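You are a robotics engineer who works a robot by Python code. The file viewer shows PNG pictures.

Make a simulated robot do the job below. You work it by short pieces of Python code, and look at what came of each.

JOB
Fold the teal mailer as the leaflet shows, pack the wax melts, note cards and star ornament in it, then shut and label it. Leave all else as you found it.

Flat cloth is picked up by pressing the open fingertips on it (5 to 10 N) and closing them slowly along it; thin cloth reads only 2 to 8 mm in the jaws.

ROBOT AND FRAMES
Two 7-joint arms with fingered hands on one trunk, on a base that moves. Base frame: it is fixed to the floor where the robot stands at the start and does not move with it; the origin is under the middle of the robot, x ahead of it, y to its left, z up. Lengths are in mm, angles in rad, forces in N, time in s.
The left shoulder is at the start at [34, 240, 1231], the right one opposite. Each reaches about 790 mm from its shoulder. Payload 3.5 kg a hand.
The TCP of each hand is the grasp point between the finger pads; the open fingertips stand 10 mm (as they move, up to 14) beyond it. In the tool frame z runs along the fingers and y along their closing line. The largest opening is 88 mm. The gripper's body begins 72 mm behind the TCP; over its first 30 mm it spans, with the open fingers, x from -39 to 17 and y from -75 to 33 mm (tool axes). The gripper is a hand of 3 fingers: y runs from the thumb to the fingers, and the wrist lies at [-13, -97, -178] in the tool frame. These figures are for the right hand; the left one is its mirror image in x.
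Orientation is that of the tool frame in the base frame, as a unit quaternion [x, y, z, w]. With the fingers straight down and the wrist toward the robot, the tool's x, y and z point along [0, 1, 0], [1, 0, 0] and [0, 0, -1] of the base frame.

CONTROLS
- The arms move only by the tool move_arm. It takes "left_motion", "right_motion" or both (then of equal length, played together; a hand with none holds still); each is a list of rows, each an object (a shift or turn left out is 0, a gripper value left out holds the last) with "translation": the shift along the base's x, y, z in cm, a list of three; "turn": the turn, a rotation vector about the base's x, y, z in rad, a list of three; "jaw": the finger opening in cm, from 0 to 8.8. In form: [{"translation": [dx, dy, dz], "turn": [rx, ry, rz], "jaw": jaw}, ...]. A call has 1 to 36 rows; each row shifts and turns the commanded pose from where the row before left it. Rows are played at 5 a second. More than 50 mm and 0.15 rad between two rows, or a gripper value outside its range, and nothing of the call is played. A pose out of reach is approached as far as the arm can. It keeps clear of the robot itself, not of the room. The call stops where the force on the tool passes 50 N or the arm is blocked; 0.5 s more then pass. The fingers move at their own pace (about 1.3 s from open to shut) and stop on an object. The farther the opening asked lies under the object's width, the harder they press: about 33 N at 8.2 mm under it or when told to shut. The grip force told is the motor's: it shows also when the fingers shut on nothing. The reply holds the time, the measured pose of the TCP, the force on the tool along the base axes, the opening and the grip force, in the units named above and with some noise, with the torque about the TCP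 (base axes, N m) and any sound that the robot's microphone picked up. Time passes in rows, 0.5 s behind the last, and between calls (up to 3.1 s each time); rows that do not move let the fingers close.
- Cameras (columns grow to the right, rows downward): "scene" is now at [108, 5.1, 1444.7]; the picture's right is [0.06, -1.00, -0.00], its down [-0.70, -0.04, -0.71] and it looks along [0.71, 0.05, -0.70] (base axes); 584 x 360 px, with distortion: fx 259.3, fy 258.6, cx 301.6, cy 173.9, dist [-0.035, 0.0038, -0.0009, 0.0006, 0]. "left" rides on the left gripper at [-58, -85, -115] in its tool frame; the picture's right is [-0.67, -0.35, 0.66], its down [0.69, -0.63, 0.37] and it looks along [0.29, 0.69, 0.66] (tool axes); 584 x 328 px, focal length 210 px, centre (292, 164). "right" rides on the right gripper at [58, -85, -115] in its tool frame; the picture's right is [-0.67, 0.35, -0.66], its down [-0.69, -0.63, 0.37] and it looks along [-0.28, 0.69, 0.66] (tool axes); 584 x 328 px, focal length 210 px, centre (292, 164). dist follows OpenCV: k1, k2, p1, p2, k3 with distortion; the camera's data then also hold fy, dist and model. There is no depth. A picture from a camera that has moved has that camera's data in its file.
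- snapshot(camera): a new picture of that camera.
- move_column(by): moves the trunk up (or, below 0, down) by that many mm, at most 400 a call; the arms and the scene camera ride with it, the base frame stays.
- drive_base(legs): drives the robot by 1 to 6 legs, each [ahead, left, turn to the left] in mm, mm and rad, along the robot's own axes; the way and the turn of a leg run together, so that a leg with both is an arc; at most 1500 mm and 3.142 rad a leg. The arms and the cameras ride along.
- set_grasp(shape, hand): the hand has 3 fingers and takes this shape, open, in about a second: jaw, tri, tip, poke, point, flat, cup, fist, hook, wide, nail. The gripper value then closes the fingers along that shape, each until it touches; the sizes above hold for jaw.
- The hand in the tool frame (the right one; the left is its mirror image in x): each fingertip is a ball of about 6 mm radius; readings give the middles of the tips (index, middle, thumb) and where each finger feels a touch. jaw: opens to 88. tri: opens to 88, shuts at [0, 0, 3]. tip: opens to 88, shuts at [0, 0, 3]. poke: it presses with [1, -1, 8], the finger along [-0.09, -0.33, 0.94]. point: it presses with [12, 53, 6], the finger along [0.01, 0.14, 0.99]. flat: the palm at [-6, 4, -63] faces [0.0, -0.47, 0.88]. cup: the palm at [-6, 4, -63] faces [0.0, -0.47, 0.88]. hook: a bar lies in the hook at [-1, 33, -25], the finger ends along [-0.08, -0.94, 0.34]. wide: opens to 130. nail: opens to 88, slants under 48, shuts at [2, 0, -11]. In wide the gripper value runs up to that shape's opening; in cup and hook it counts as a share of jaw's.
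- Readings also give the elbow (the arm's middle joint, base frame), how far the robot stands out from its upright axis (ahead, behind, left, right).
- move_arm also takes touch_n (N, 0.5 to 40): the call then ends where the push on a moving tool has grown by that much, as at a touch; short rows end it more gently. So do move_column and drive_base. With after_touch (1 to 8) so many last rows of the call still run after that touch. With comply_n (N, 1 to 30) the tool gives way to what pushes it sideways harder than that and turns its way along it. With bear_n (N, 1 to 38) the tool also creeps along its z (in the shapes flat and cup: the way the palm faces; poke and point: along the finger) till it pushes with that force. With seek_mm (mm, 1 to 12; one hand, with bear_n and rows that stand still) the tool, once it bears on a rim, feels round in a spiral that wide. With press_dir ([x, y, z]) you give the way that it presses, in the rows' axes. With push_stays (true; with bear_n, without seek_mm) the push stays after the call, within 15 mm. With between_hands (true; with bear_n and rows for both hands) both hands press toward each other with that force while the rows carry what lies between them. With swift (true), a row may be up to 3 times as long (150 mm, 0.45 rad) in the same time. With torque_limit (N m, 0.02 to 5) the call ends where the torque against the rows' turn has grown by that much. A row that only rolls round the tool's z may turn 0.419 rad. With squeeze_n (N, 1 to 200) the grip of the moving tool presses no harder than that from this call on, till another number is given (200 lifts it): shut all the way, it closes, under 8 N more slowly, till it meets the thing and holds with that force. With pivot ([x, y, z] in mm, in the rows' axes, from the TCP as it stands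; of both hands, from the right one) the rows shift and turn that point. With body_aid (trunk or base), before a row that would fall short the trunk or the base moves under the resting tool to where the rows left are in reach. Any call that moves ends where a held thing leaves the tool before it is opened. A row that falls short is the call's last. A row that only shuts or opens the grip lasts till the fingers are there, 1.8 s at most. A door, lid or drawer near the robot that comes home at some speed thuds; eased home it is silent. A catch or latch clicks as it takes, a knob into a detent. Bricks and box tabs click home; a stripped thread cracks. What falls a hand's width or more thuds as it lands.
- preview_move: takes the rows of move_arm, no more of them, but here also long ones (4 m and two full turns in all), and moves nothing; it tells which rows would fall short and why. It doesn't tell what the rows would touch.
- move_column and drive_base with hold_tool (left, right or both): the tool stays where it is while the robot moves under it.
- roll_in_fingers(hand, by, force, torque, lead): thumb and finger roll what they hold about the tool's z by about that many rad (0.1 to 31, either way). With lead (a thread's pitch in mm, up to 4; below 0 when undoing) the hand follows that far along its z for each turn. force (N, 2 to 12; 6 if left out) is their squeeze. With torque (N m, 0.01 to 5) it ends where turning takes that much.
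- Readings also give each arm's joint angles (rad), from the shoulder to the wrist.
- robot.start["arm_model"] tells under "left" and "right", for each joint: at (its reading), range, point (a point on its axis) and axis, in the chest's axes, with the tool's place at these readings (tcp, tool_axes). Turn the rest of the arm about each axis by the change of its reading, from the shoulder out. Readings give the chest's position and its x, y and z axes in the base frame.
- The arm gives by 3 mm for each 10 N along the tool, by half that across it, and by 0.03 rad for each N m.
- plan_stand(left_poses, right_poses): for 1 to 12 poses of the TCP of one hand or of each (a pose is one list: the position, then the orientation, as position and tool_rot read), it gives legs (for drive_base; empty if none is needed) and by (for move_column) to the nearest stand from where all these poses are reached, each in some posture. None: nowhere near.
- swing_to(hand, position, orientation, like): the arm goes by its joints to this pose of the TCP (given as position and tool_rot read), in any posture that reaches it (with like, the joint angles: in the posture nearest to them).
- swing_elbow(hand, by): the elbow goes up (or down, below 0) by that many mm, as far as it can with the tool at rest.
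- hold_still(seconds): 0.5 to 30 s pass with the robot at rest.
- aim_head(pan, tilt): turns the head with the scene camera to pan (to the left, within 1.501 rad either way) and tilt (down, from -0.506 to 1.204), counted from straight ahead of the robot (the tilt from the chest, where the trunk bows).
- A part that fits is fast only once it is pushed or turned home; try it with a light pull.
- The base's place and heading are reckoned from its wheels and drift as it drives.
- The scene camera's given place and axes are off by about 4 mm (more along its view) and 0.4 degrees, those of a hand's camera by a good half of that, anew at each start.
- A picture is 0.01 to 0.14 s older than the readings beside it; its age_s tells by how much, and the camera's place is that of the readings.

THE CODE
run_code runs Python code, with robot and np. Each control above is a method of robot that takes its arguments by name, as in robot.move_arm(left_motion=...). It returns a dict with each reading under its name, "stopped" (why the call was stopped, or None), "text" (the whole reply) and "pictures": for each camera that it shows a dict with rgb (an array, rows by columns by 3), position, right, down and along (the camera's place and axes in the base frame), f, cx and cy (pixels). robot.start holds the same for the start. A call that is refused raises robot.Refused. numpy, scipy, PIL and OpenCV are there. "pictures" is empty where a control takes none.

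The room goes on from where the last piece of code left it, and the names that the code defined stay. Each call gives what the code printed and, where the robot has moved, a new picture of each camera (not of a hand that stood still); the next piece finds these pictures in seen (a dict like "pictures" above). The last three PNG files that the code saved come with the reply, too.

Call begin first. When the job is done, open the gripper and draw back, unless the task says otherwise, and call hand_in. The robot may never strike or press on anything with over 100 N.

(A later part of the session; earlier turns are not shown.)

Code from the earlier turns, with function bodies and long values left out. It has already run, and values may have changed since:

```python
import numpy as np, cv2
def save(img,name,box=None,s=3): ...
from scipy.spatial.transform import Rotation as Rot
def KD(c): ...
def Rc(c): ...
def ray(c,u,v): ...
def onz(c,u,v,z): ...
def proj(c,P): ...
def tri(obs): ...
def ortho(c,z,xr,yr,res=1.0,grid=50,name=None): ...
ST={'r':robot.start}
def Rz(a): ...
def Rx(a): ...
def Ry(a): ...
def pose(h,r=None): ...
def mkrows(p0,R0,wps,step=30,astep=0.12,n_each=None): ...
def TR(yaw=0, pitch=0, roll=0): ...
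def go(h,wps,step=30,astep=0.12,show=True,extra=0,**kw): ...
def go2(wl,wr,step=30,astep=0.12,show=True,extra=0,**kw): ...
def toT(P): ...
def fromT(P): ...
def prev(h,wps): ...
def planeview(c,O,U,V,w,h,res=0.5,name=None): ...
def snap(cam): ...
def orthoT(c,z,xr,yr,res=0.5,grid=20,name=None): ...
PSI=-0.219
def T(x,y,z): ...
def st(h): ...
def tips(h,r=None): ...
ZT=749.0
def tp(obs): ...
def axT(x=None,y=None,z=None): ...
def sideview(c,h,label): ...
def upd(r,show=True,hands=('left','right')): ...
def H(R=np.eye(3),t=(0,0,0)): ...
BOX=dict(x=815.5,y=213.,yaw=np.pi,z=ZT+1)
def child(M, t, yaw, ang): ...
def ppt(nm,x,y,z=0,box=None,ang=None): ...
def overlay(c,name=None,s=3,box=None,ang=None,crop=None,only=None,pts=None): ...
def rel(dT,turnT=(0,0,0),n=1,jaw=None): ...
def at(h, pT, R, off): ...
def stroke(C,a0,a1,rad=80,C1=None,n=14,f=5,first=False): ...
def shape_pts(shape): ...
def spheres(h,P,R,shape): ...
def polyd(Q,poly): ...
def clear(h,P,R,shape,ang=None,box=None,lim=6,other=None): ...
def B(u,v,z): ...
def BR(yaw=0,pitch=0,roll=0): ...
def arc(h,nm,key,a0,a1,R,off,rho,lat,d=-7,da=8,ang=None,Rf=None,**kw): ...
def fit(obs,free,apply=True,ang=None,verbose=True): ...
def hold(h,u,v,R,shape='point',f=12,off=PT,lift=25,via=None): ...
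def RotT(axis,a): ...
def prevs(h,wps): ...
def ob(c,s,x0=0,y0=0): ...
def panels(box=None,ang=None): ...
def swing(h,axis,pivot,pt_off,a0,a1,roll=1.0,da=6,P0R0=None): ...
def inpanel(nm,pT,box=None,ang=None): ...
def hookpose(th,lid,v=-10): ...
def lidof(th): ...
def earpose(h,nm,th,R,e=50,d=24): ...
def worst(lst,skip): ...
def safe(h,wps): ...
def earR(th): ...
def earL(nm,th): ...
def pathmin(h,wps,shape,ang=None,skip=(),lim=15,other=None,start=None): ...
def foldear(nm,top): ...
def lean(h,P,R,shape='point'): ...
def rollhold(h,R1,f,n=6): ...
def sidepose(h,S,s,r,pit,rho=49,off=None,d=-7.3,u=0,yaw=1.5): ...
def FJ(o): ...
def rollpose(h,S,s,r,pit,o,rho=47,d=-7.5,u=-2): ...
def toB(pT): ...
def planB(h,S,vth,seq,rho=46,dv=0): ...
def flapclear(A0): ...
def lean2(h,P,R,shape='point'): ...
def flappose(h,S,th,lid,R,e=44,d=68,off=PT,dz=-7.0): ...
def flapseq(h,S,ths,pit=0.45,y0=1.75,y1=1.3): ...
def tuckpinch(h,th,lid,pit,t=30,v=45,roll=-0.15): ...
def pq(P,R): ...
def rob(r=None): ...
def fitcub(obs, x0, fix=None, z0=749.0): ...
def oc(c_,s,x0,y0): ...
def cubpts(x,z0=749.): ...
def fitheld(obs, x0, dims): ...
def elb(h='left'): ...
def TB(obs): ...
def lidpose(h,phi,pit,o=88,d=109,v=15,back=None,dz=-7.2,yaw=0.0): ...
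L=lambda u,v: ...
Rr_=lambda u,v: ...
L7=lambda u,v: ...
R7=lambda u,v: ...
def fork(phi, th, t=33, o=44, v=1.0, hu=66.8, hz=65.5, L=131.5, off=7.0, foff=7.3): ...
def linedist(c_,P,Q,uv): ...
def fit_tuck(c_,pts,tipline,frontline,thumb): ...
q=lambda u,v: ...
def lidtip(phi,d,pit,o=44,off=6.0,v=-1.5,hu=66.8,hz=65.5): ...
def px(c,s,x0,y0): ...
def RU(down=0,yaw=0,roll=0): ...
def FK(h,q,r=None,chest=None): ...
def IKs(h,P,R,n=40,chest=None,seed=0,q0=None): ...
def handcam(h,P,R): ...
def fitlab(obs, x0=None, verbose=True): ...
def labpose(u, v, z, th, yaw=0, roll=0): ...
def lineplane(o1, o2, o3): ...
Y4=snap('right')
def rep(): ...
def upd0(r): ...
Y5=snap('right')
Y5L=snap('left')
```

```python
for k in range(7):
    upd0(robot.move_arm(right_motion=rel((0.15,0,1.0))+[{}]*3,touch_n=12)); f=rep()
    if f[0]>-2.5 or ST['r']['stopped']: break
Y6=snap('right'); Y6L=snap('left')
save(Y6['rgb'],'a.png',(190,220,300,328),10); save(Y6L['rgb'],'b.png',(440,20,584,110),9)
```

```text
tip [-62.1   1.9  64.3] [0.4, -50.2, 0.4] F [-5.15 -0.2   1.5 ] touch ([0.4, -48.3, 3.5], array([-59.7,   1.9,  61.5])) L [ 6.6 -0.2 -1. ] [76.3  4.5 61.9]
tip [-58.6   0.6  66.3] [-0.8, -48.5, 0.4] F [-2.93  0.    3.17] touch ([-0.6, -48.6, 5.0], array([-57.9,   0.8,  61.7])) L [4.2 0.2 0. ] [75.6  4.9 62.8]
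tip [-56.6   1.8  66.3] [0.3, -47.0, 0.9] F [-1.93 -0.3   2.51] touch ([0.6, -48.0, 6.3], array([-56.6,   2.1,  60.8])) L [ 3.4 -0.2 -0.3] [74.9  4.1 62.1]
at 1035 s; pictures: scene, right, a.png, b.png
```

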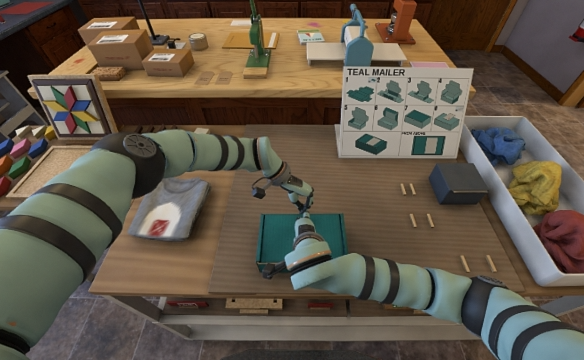

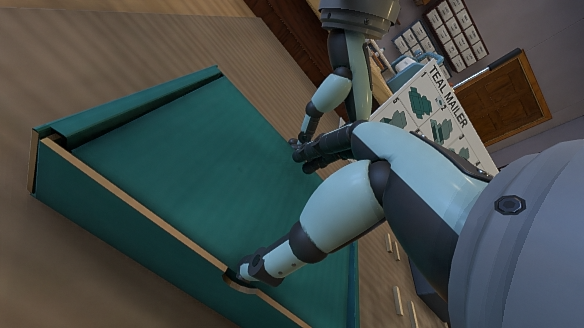

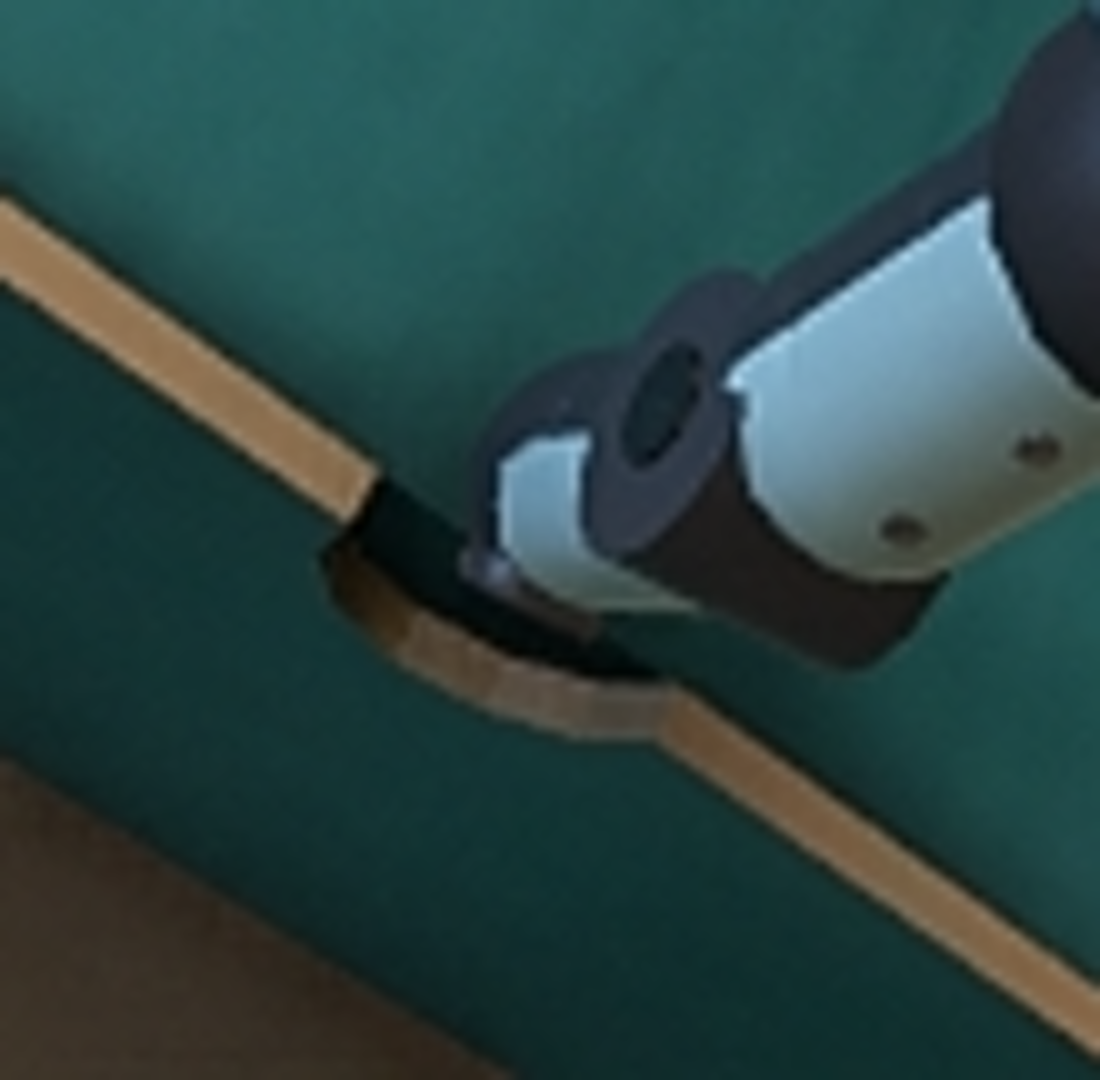

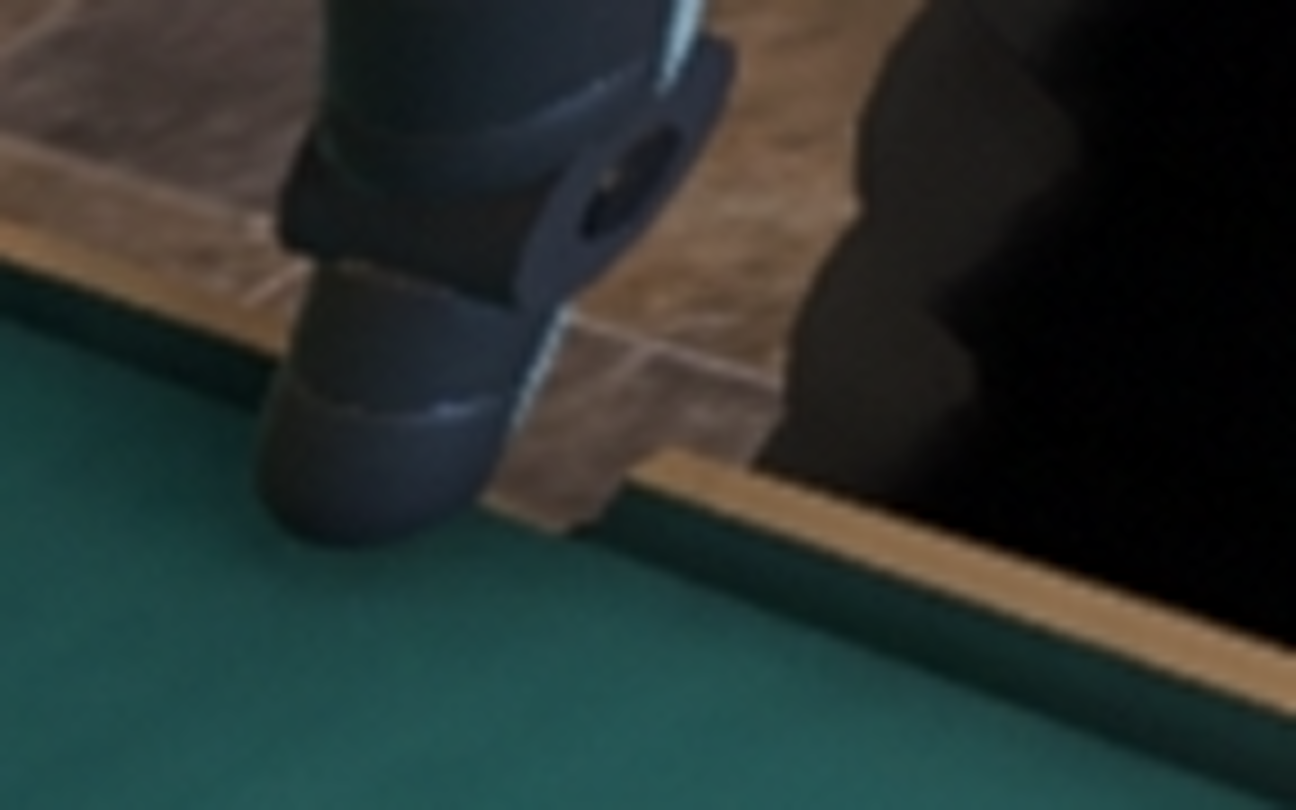

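```python
upd(robot.move_arm(right_motion=rel((-3,0,6),n=2)+rel((-25,0,25),n=3)+[{}]*2),True,('right',))
upd(robot.set_grasp(shape='nail',hand='right'),False)
upd(robot.move_arm(right_motion=[{'jaw':4.6}]+[{}]*8,squeeze_n=200),True,('right',))
print(ST['r']['right_fingertips'],[toB(t).round(1) for t in tips('right')])
Z1=snap('right'); Z1L=snap('left')
save(Z1['rgb'],'a.png',(210,130,350,300),7); save(Z1L['rgb'],'b.png',None,2)
```

```text
t=1038.7
 right: T=[569.1 228.5 855.3] F=[-0.1 -0.8 -0.5] gap=85.6 gf=0.0 elbow=[393. -60. 946.]
  > left_mean force: [0.56, -0.2, 0.0]
  > right_mean force: [-0.34, -0.21, -0.12]
  > stops so far: 1
  > stops so far: 1
t=1042.4
 right: T=[569.1 228.6 855.2] F=[0.2 0.1 0.3] gap=46.2 gf=0.1 elbow=[393. -60. 946.]
  > left_mean force: [0.55, -0.29, -0.18]
  > right_mean force: [0.02, 0.07, -0.01]
  > stops so far: 1
[[-0.3, 29.1, -10.0], [-8.4, -2.3, -38.9], [1.9, -29.9, -11.1]] [array([-12.4,   2.5, 121.4]), array([-48.5,  -5.7, 144. ]), array([-70.6,   4.4, 111.6])]
at 1042 s; pictures: scene, right, a.png, b.png
```

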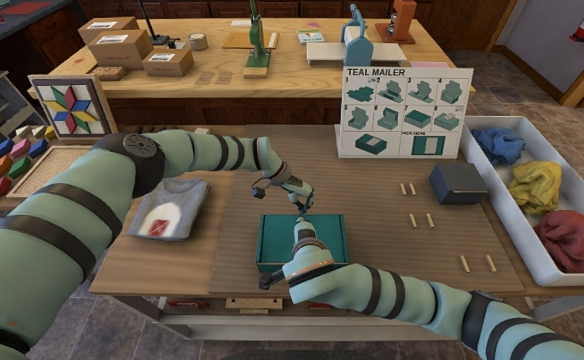

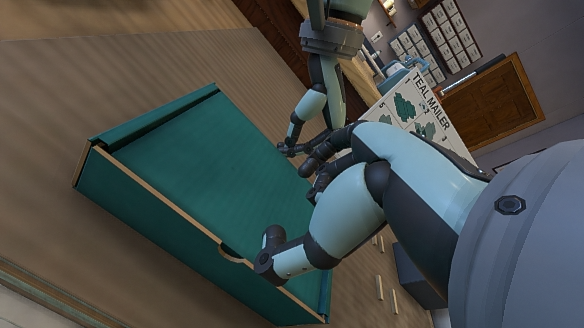

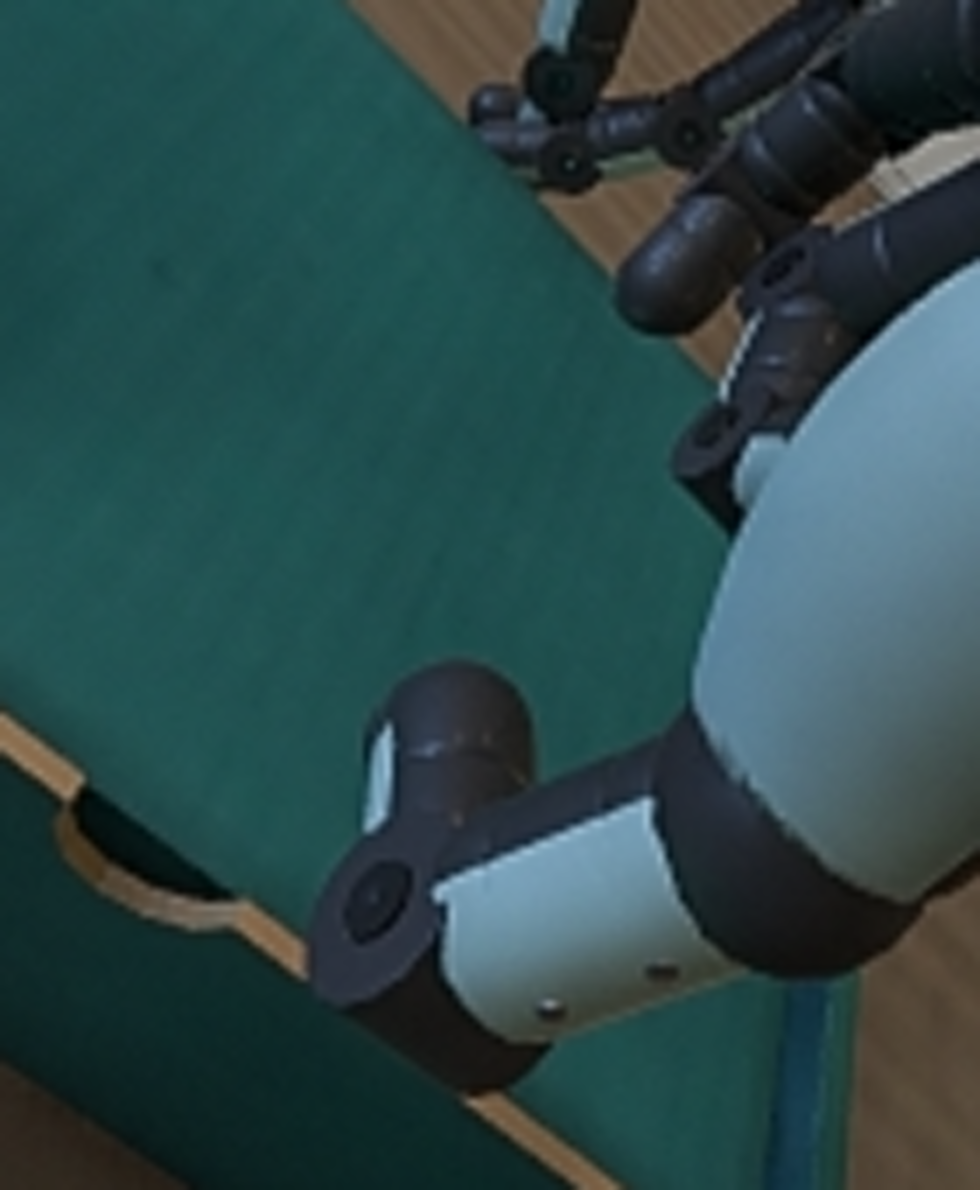

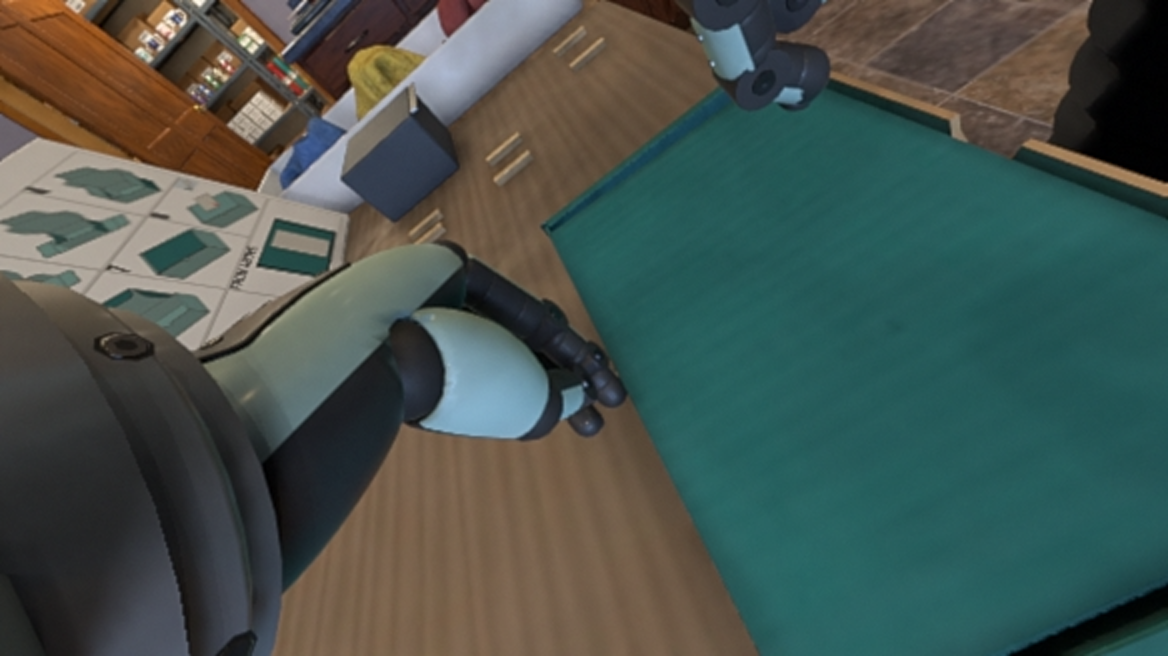

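```python
TN=(1.9,-29.9,-11.1)
RN=BR(0,0.72)
w=[(at('right',B(-85,0.8,100),RN,TN),RN),(at('right',B(-80,0.8,63),RN,TN),RN)]
print(pathmin('right',w,('nail',46),lim=15,other=('left',*pose('left'),('jaw',0)))); safe('right',w)
go('right',w,step=12,astep=0.08,extra=2,touch_n=6)
rep()
Z2=snap('right'); Z2L=snap('left')
save(Z2['rgb'],'a.png',(210,180,330,300),9); save(Z2L['rgb'],'b.png',(440,20,584,110),9)
```

```text
{'front': ('th3', 5.4, 1), 'lid': ('th3', 8.5, 1), 'tuck': ('th3', 8.5, 1)}
  > stops so far: 1
t=1045.8
 right: T=[557.1 221.6 823.3] F=[ 0.  -0.1 -0.3] gap=46.2 gf=0.0 elbow=[376. -78. 942.]
  > left_mean force: [0.92, -0.15, -0.1]
  > right_mean force: [-0.24, -0.25, -0.28]
  > stops so far: 1
tip [-81.1  -2.4  62.9] [1.9, -29.9, -11.1] F [-0.18 -0.3  -0.28] touch None L [ 0.9  0.1 -0.1] [72.8  4.8 62. ]
at 1046 s; pictures: scene, right, a.png, b.png
```

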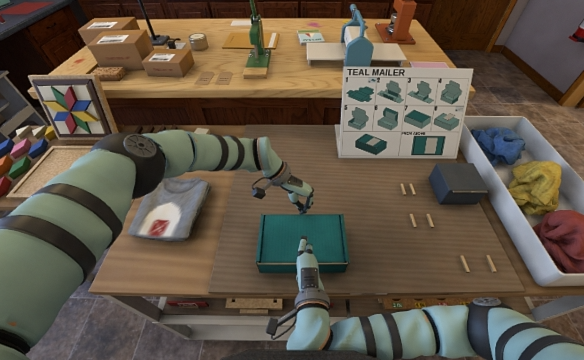

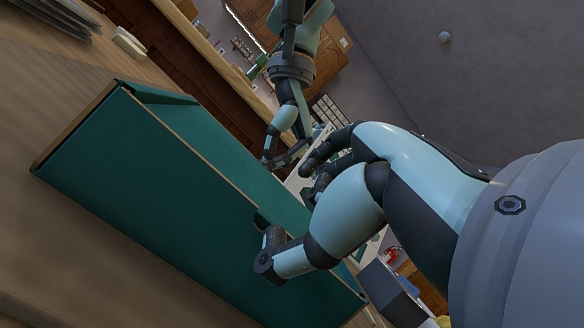

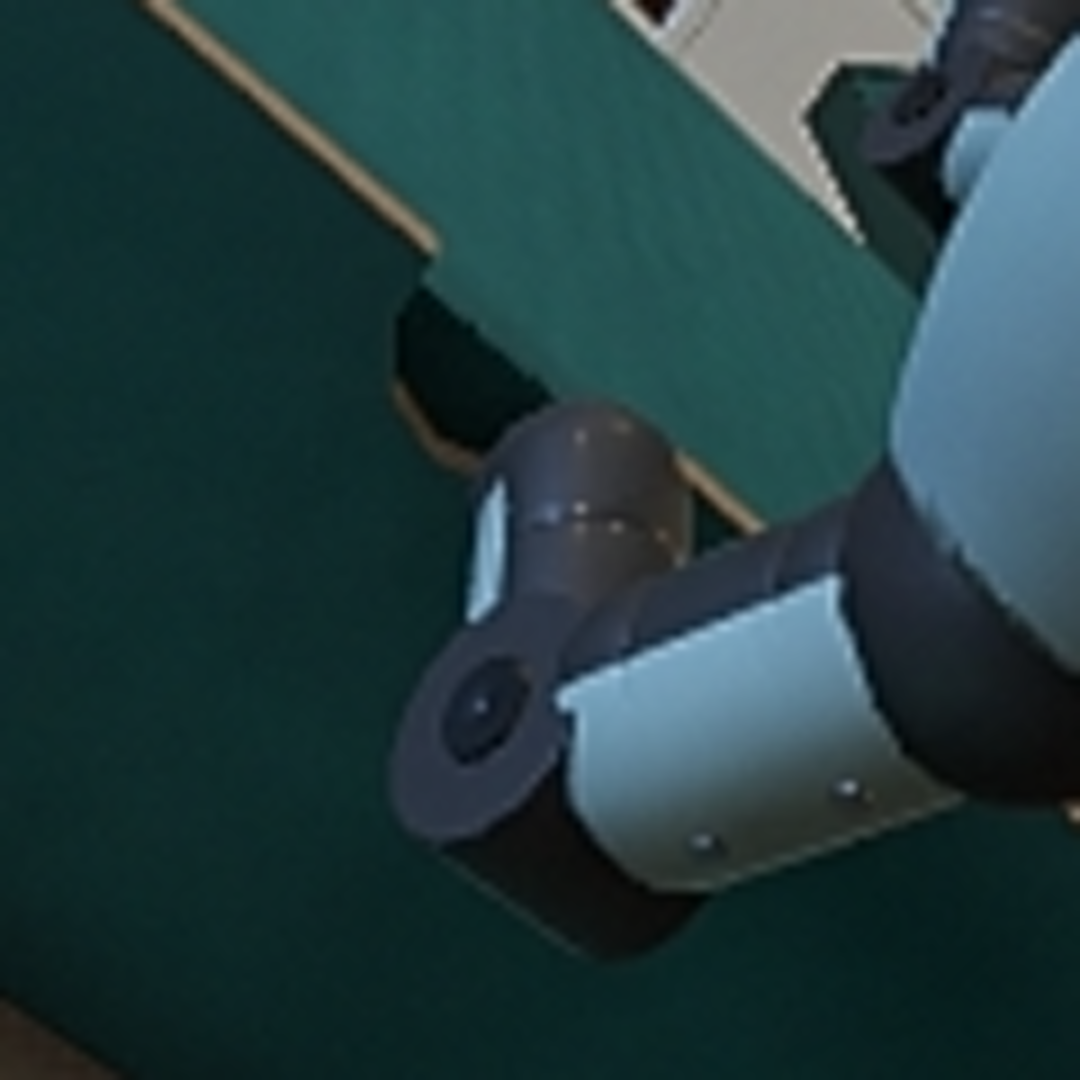

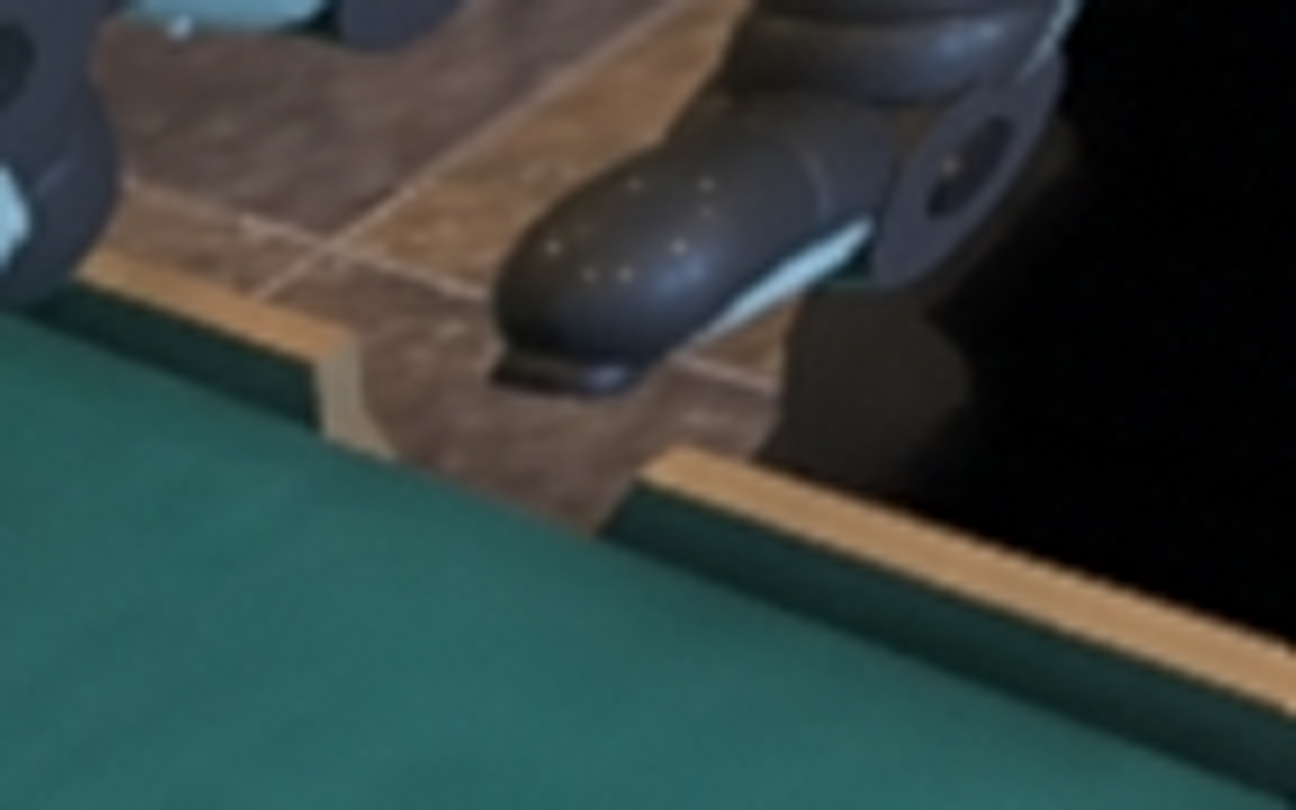

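```python
l_=px(Z2L,9,440,20); r_=px(Z2,9,210,180)
print('notch L outer',TB([r_(432,258),l_(675,447)]),'ball',TB([r_(585,497),l_(600,275)]))
print('notch R outer',toB(toT(onz(*l_(355,333),ZT+66))).round(1),'L',toB(toT(onz(*l_(675,447),ZT+66))).round(1))
print('lid edge',lineplane(l_(40,320),l_(1200,775),r_(490,345)))
for z in (56,58,60): print('nail',z,toB(toT(onz(*l_(492,378),ZT+z))).round(1),toB(toT(onz(*l_(628,392),ZT+z))).round(1))
P,R=pose('right'); print(proj(Z2,fromT(tips('right')[2]))[0]*9-[1890,1620],proj(Z2L,fromT(tips('right')[2]))[0]*9-[3960,180])
for p in [(432,258),(395,315),(392,385),(432,455)]:
    o,d=ray(*r_(*p)); ob_=toB(toT(o)); db=Rz(-BOX['yaw'])@toT(d); print('notch rim',(ob_+db*(-68.0-ob_[0])/db[0]).round(1))
```

```text
notch L outer (array([-68.1,  13.2,  65.6]), array([1.6, 1.6])) ball (array([-79.2,  -2.2,  64. ]), array([1.6, 1.6]))
notch R outer [-69.  -10.4  66. ] L [-68.7  11.6  66. ]
lid edge [-64.9   5.7  61.7]
nail 56 [-78.1  -8.   56. ] [-80.4  -0.5  56. ]
nail 58 [-76.3  -6.5  58. ] [-78.5   0.8  58. ]
nail 60 [-74.5  -5.   60. ] [-76.7   2.2  60. ]
[597.711 524.102] [630.182 285.967]
notch rim [-68.   14.5  64.7]
notch rim [-68.   13.3  60. ]
notch rim [-68.    9.8  56.1]
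notch rim [-68.    3.9  54.1]
at 1046 s; pictures: none, as the robot has not moved
```

```python
upd0(robot.move_arm(right_motion=rel((4,3.6,-0.7),n=3)+[{}]*3,touch_n=8)); rep()
for k in range(14):
    upd0(robot.move_arm(right_motion=rel((1.5,0,0))+[{}]*3,touch_n=12)); f=rep()
    if f[0]<-4.5 or ST['r']['stopped']: break
Z3=snap('right'); Z3L=snap('left')
save(Z3['rgb'],'a.png',(210,180,330,300),9); save(Z3L['rgb'],'b.png',(440,20,584,110),9)
```

```text
tip [-75.7   2.1  62.2] [1.9, -29.9, -11.1] F [-0.16 -0.11 -0.17] touch None L [ 0.7 -0.4  0. ] [72.8  4.8 62. ]
tip [-74.9   3.6  62.5] [1.9, -29.9, -11.1] F [0.07 0.3  0.18] touch None L [ 0.8 -0.2  0.4] [72.8  4.8 62. ]
tip [-74.1   3.6  62.8] [1.9, -29.9, -11.1] F [-0.02 -0.32 -0.05] touch None L [ 1.1 -0.2  0.1] [72.8  4.8 62. ]
tip [-71.7   2.5  61.5] [1.9, -29.9, -11.1] F [-0.11  0.42  0.11] touch None L [ 0.4 -0.1  0.2] [72.8  4.8 62. ]
tip [-70.6   1.2  62. ] [-0.1, -30.2, -10.4] F [-1.64  0.18  0.46] touch ([-2.9, -25.7, -3.2], array([-62.4,  -1.6,  59.5])) L [ 0.9 -0.3 -0.4] [72.8  4.9 62.1]
tip [-69.3   1.   62.4] [-0.1, -30.2, -10.4] F [-1.25 -0.21  1.54] touch ([-2.6, -27.5, -4.2], array([-63.2,  -1.5,  59.5])) L [0.9 0.  0.1] [72.8  4.7 62.1]
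tip [-68.8   0.9  62.8] [-0.1, -30.2, -10.4] F [-3.24 -1.18  1.97] touch ([-2.9, -27.3, -3.3], array([-61.9,  -1.9,  59.4])) L [ 2.4  0.1 -0.4] [72.9  4.8 62.1]
tip [-68.1   1.5  62.8] [1.2, -30.1, -10.9] F [-6.09 -0.68  1.88] touch ([-1.7, -27.1, -3.6], array([-61. ,  -1.3,  59.3])) L [ 5.   0.5 -0.9] [74.5  3.8 62.1]
at 1054 s; pictures: scene, right, a.png, b.png
```

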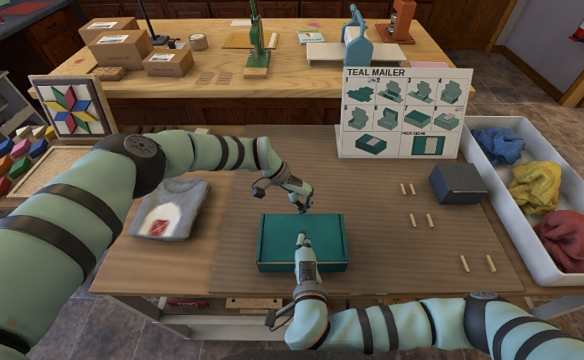

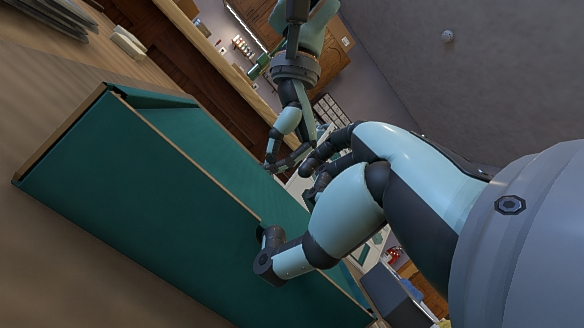

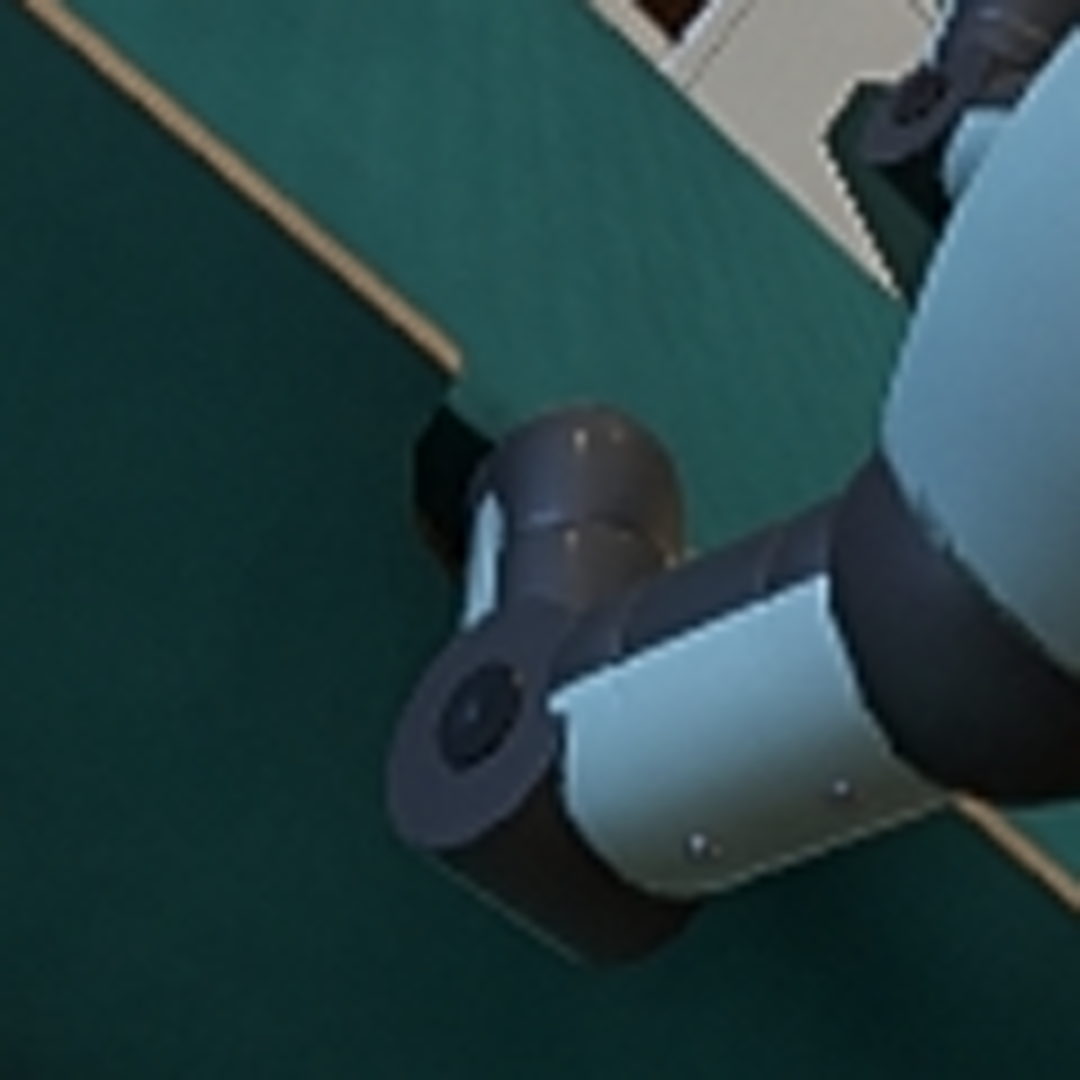

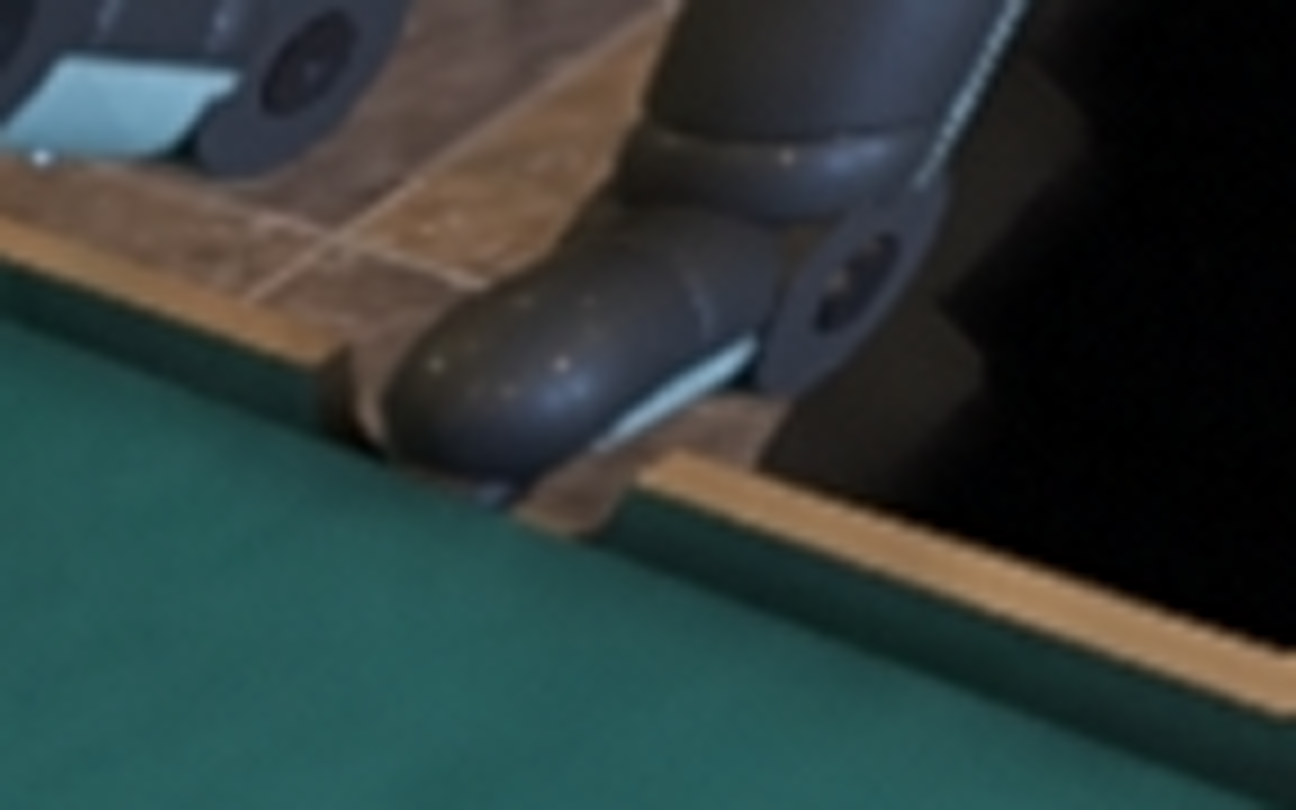

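```python
for k in range(8):
    upd0(robot.move_arm(right_motion=rel((0.1,0,1.0))+[{}]*3,touch_n=12)); f=rep()
    if f[0]>-2.0 or ST['r']['stopped']: break
Z4=snap('right'); Z4L=snap('left')
save(Z4['rgb'],'a.png',(210,180,330,300),9); save(Z4L['rgb'],'b.png',(440,10,584,100),9)
```

```text
tip [-66.8   1.1  63.3] [0.8, -29.1, -10.5] F [-6.43 -0.8  -0.29] touch ([-2.5, -26.0, -4.2], array([-60.4,  -2.2,  60.5])) L [ 6.3  0.4 -0.6] [76.1  4.3 62.5]
tip [-66.8   1.2  64.5] [0.1, -29.8, -11.1] F [-6.38 -0.51 -0.34] touch ([-2.6, -25.9, -4.5], array([-59.5,  -1.5,  62. ])) L [ 6.5  0.4 -0.7] [75.3  4.6 62.6]
tip [-67.   -0.1  65.2] [0.1, -29.8, -11.1] F [-6.01 -0.32 -0.37] touch ([-3.4, -26.2, -4.2], array([-59.7,  -3.5,  62.3])) L [ 5.2  0.2 -0.4] [75.1  4.5 62.8]
tip [-67.2   0.2  67. ] [0.1, -29.8, -11.1] F [-5.68 -0.52 -0.08] touch ([-2.7, -26.5, -4.0], array([-60.1,  -2.6,  63.8])) L [ 5.5  0.2 -0.1] [75.1  4.6 62.8]
tip [-67.1   0.7  67.4] [0.1, -29.8, -11.1] F [-6.2  -0.64 -0.08] touch ([-2.3, -26.9, -4.7], array([-60.7,  -1.7,  64.5])) L [ 5.2  0.4 -0.3] [75.1  4.6 62.8]
tip [-66.7   1.2  68.7] [0.5, -28.6, -11.7] F [-5.97 -0.35 -0.37] touch ([-3.6, -26.1, -4.2], array([-59.9,  -2.9,  64.7])) L [ 5.6  0.1 -0.3] [75.3  4.6 62.8]
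tip [-66.3   0.3  69.9] [0.5, -28.6, -11.7] F [-6.12 -0.73 -0.19] touch ([-3.2, -26.4, -4.1], array([-59.7,  -3.4,  65.6])) L [ 6.1  0.4 -0.5] [75.3  4.5 62.8]
tip [-67.6   1.3  69.3] [0.3, -30.3, -10.9] F [-5.52 -1.04 -0.31] touch ([-2.8, -27.2, -4.8], array([-61.2,  -1.8,  66.7])) L [ 5.2  0.3 -0.6] [75.2  4.5 62.8]
at 1063 s; pictures: scene, right, a.png, b.png
```

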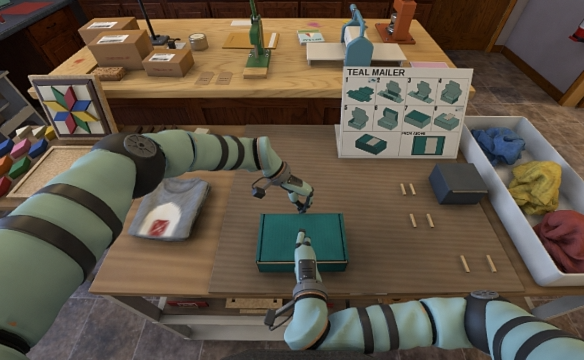

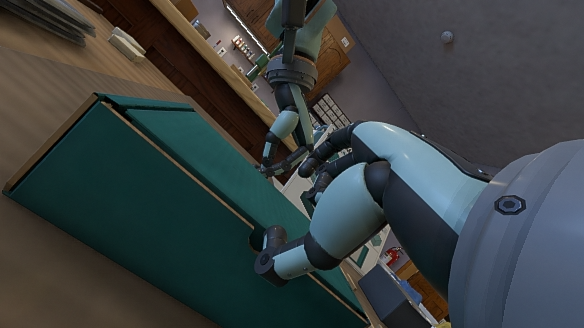

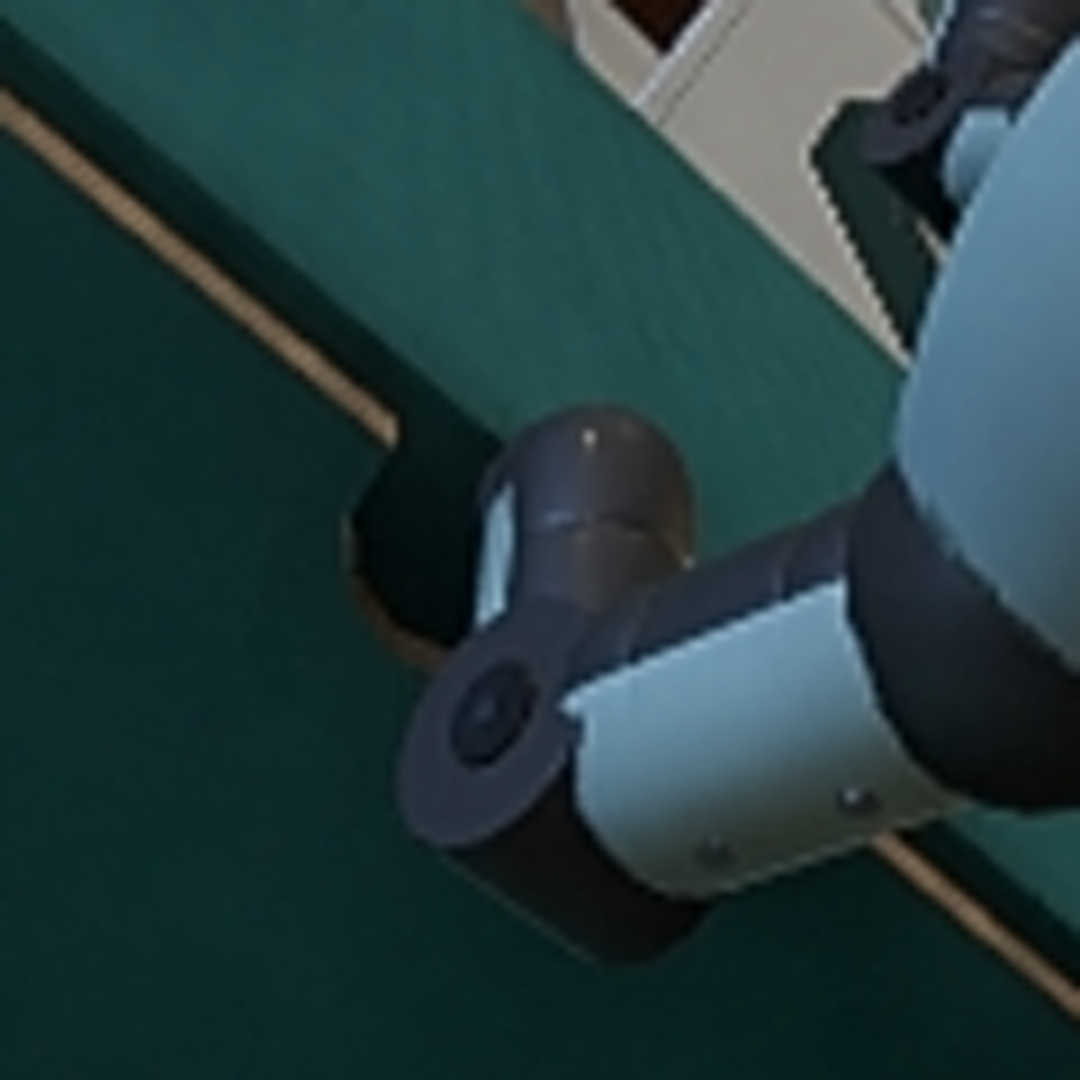

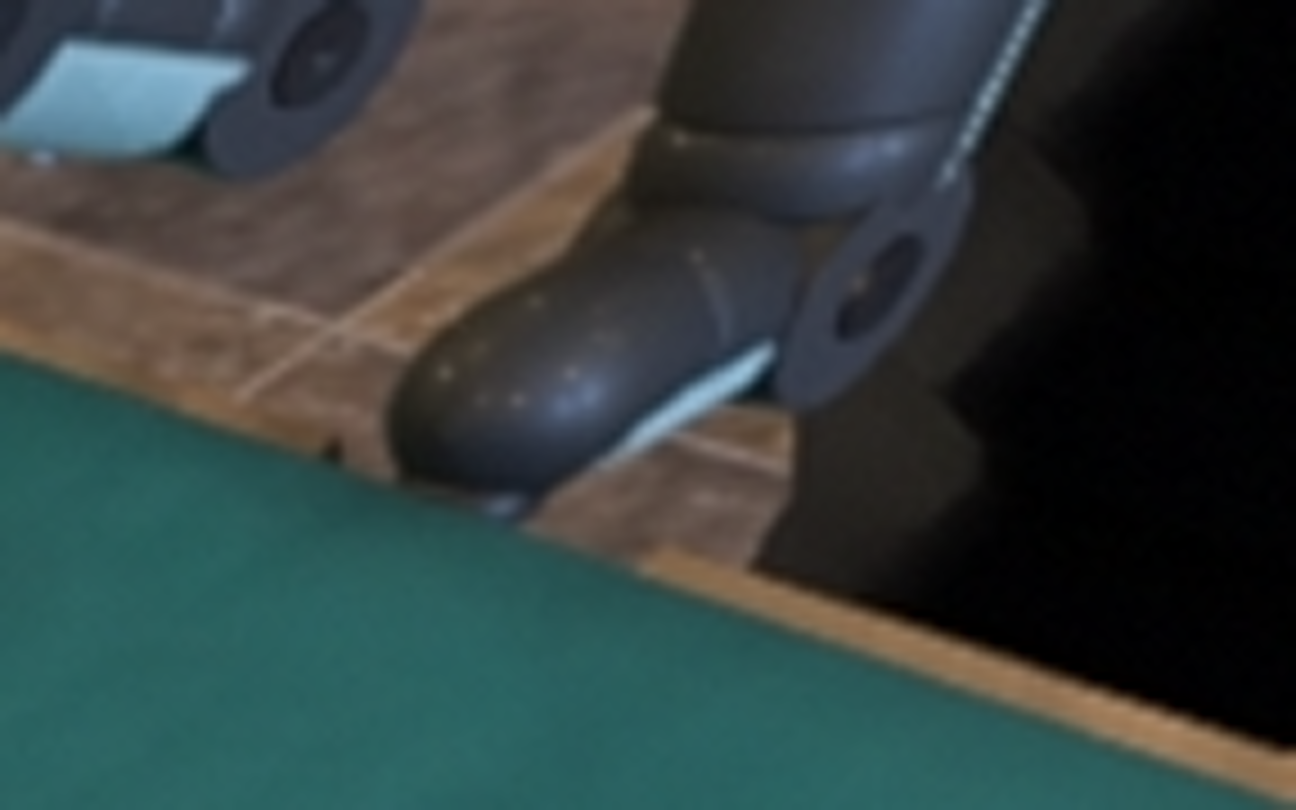

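```python
HG=np.array([70.5,65.5]); phi=0.5
def openby(deg,radial=0.0):
    global phi
    P,R=pose('right'); H_=T(*B(HG[0],0,HG[1])); ax=Rz(PSI+BOX['yaw'])@np.array([0,1.,0])
    n=max(2,int(deg/0.8)); rows=[]; p=P.copy()
    for i in range(n):
        dR=Rot.from_rotvec(ax*np.radians(deg)/n).as_matrix(); q_=H_+dR@(p-H_)
        f=np.radians(phi+deg*(i+1)/n); q_=q_+radial/n*(Rz(PSI+BOX['yaw'])@np.array([np.cos(f),0,-np.sin(f)]))
        rows.append({'translation':list((q_-p)/10),'turn':list(ax*np.radians(deg)/n)}); p=q_
    upd0(robot.move_arm(right_motion=rows+[{}]*3,touch_n=8)); phi+=deg
    f=rep(); a=np.radians(phi); fr=-(f[0]*np.cos(a)-f[2]*np.sin(a)); ft=-(f[0]*np.sin(a)+f[2]*np.cos(a)); print('  phi',phi,'radial',round(fr,2),'lift',round(ft,2)); return fr
fr=5.5
for k in range(5):
    fr=openby(3.5,np.clip((5-fr)*0.4,-1,1))
    if fr<1.5 or ST['r']['stopped']: break
Z5=snap('right'); Z5L=snap('left')
save(Z5['rgb'],'a.png',None,3); save(Z5L['rgb'],'b.png',None,2)
```

```text
tip [-66.4   1.6  79.1] [0.8, -28.7, -10.7] F [-5.7  -0.45  0.03] touch ([-2.1, -26.3, -4.0], array([-60.4,  -1.3,  75.2])) L [ 5.4  0.2 -0.5] [75.1  4.6 62.8]
  phi 4.0 radial 5.69 lift 0.37
tip [-64.9   2.4  86.3] [0.5, -29.6, -10.9] F [-4.    0.58  0.88] touch ([-2.9, -26.9, -4.1], array([-58.8,  -1. ,  82.2])) L [ 5.2 -0.1 -0.5] [74.9  4.4 62.8]
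  phi 7.5 radial 4.08 lift -0.35
tip [-64.    2.1  94.4] [0.5, -29.6, -10.9] F [-5.9   0.34  0.32] touch ([-3.6, -26.4, -4.6], array([-58.1,  -2.1,  90.6])) L [ 5.5  0.1 -0.3] [75.   4.5 62.8]
  phi 11.0 radial 5.85 lift 0.81
tip [-62.5   2.  106. ] [0.5, -29.5, -12.1] F [-4.7  -0.41  0.88] touch ([-2.4, -24.8, -4.1], array([-54.7,  -0.9, 100.9])) L [ 4.9 -0.4  0. ] [74.9  4.4 62.8]
  phi 14.5 radial 4.77 lift 0.32
tip [-59.1   1.1 112. ] [0.6, -30.2, -11.5] F [-4.72  0.51  0.29] touch ([-3.1, -25.6, -3.9], array([-51.9,  -2.6, 106.8])) L [ 4.6 -0.  -0.6] [74.7  4.4 62.8]
  phi 18.0 radial 4.58 lift 1.18
at 1071 s; pictures: scene, right, a.png, b.png
```

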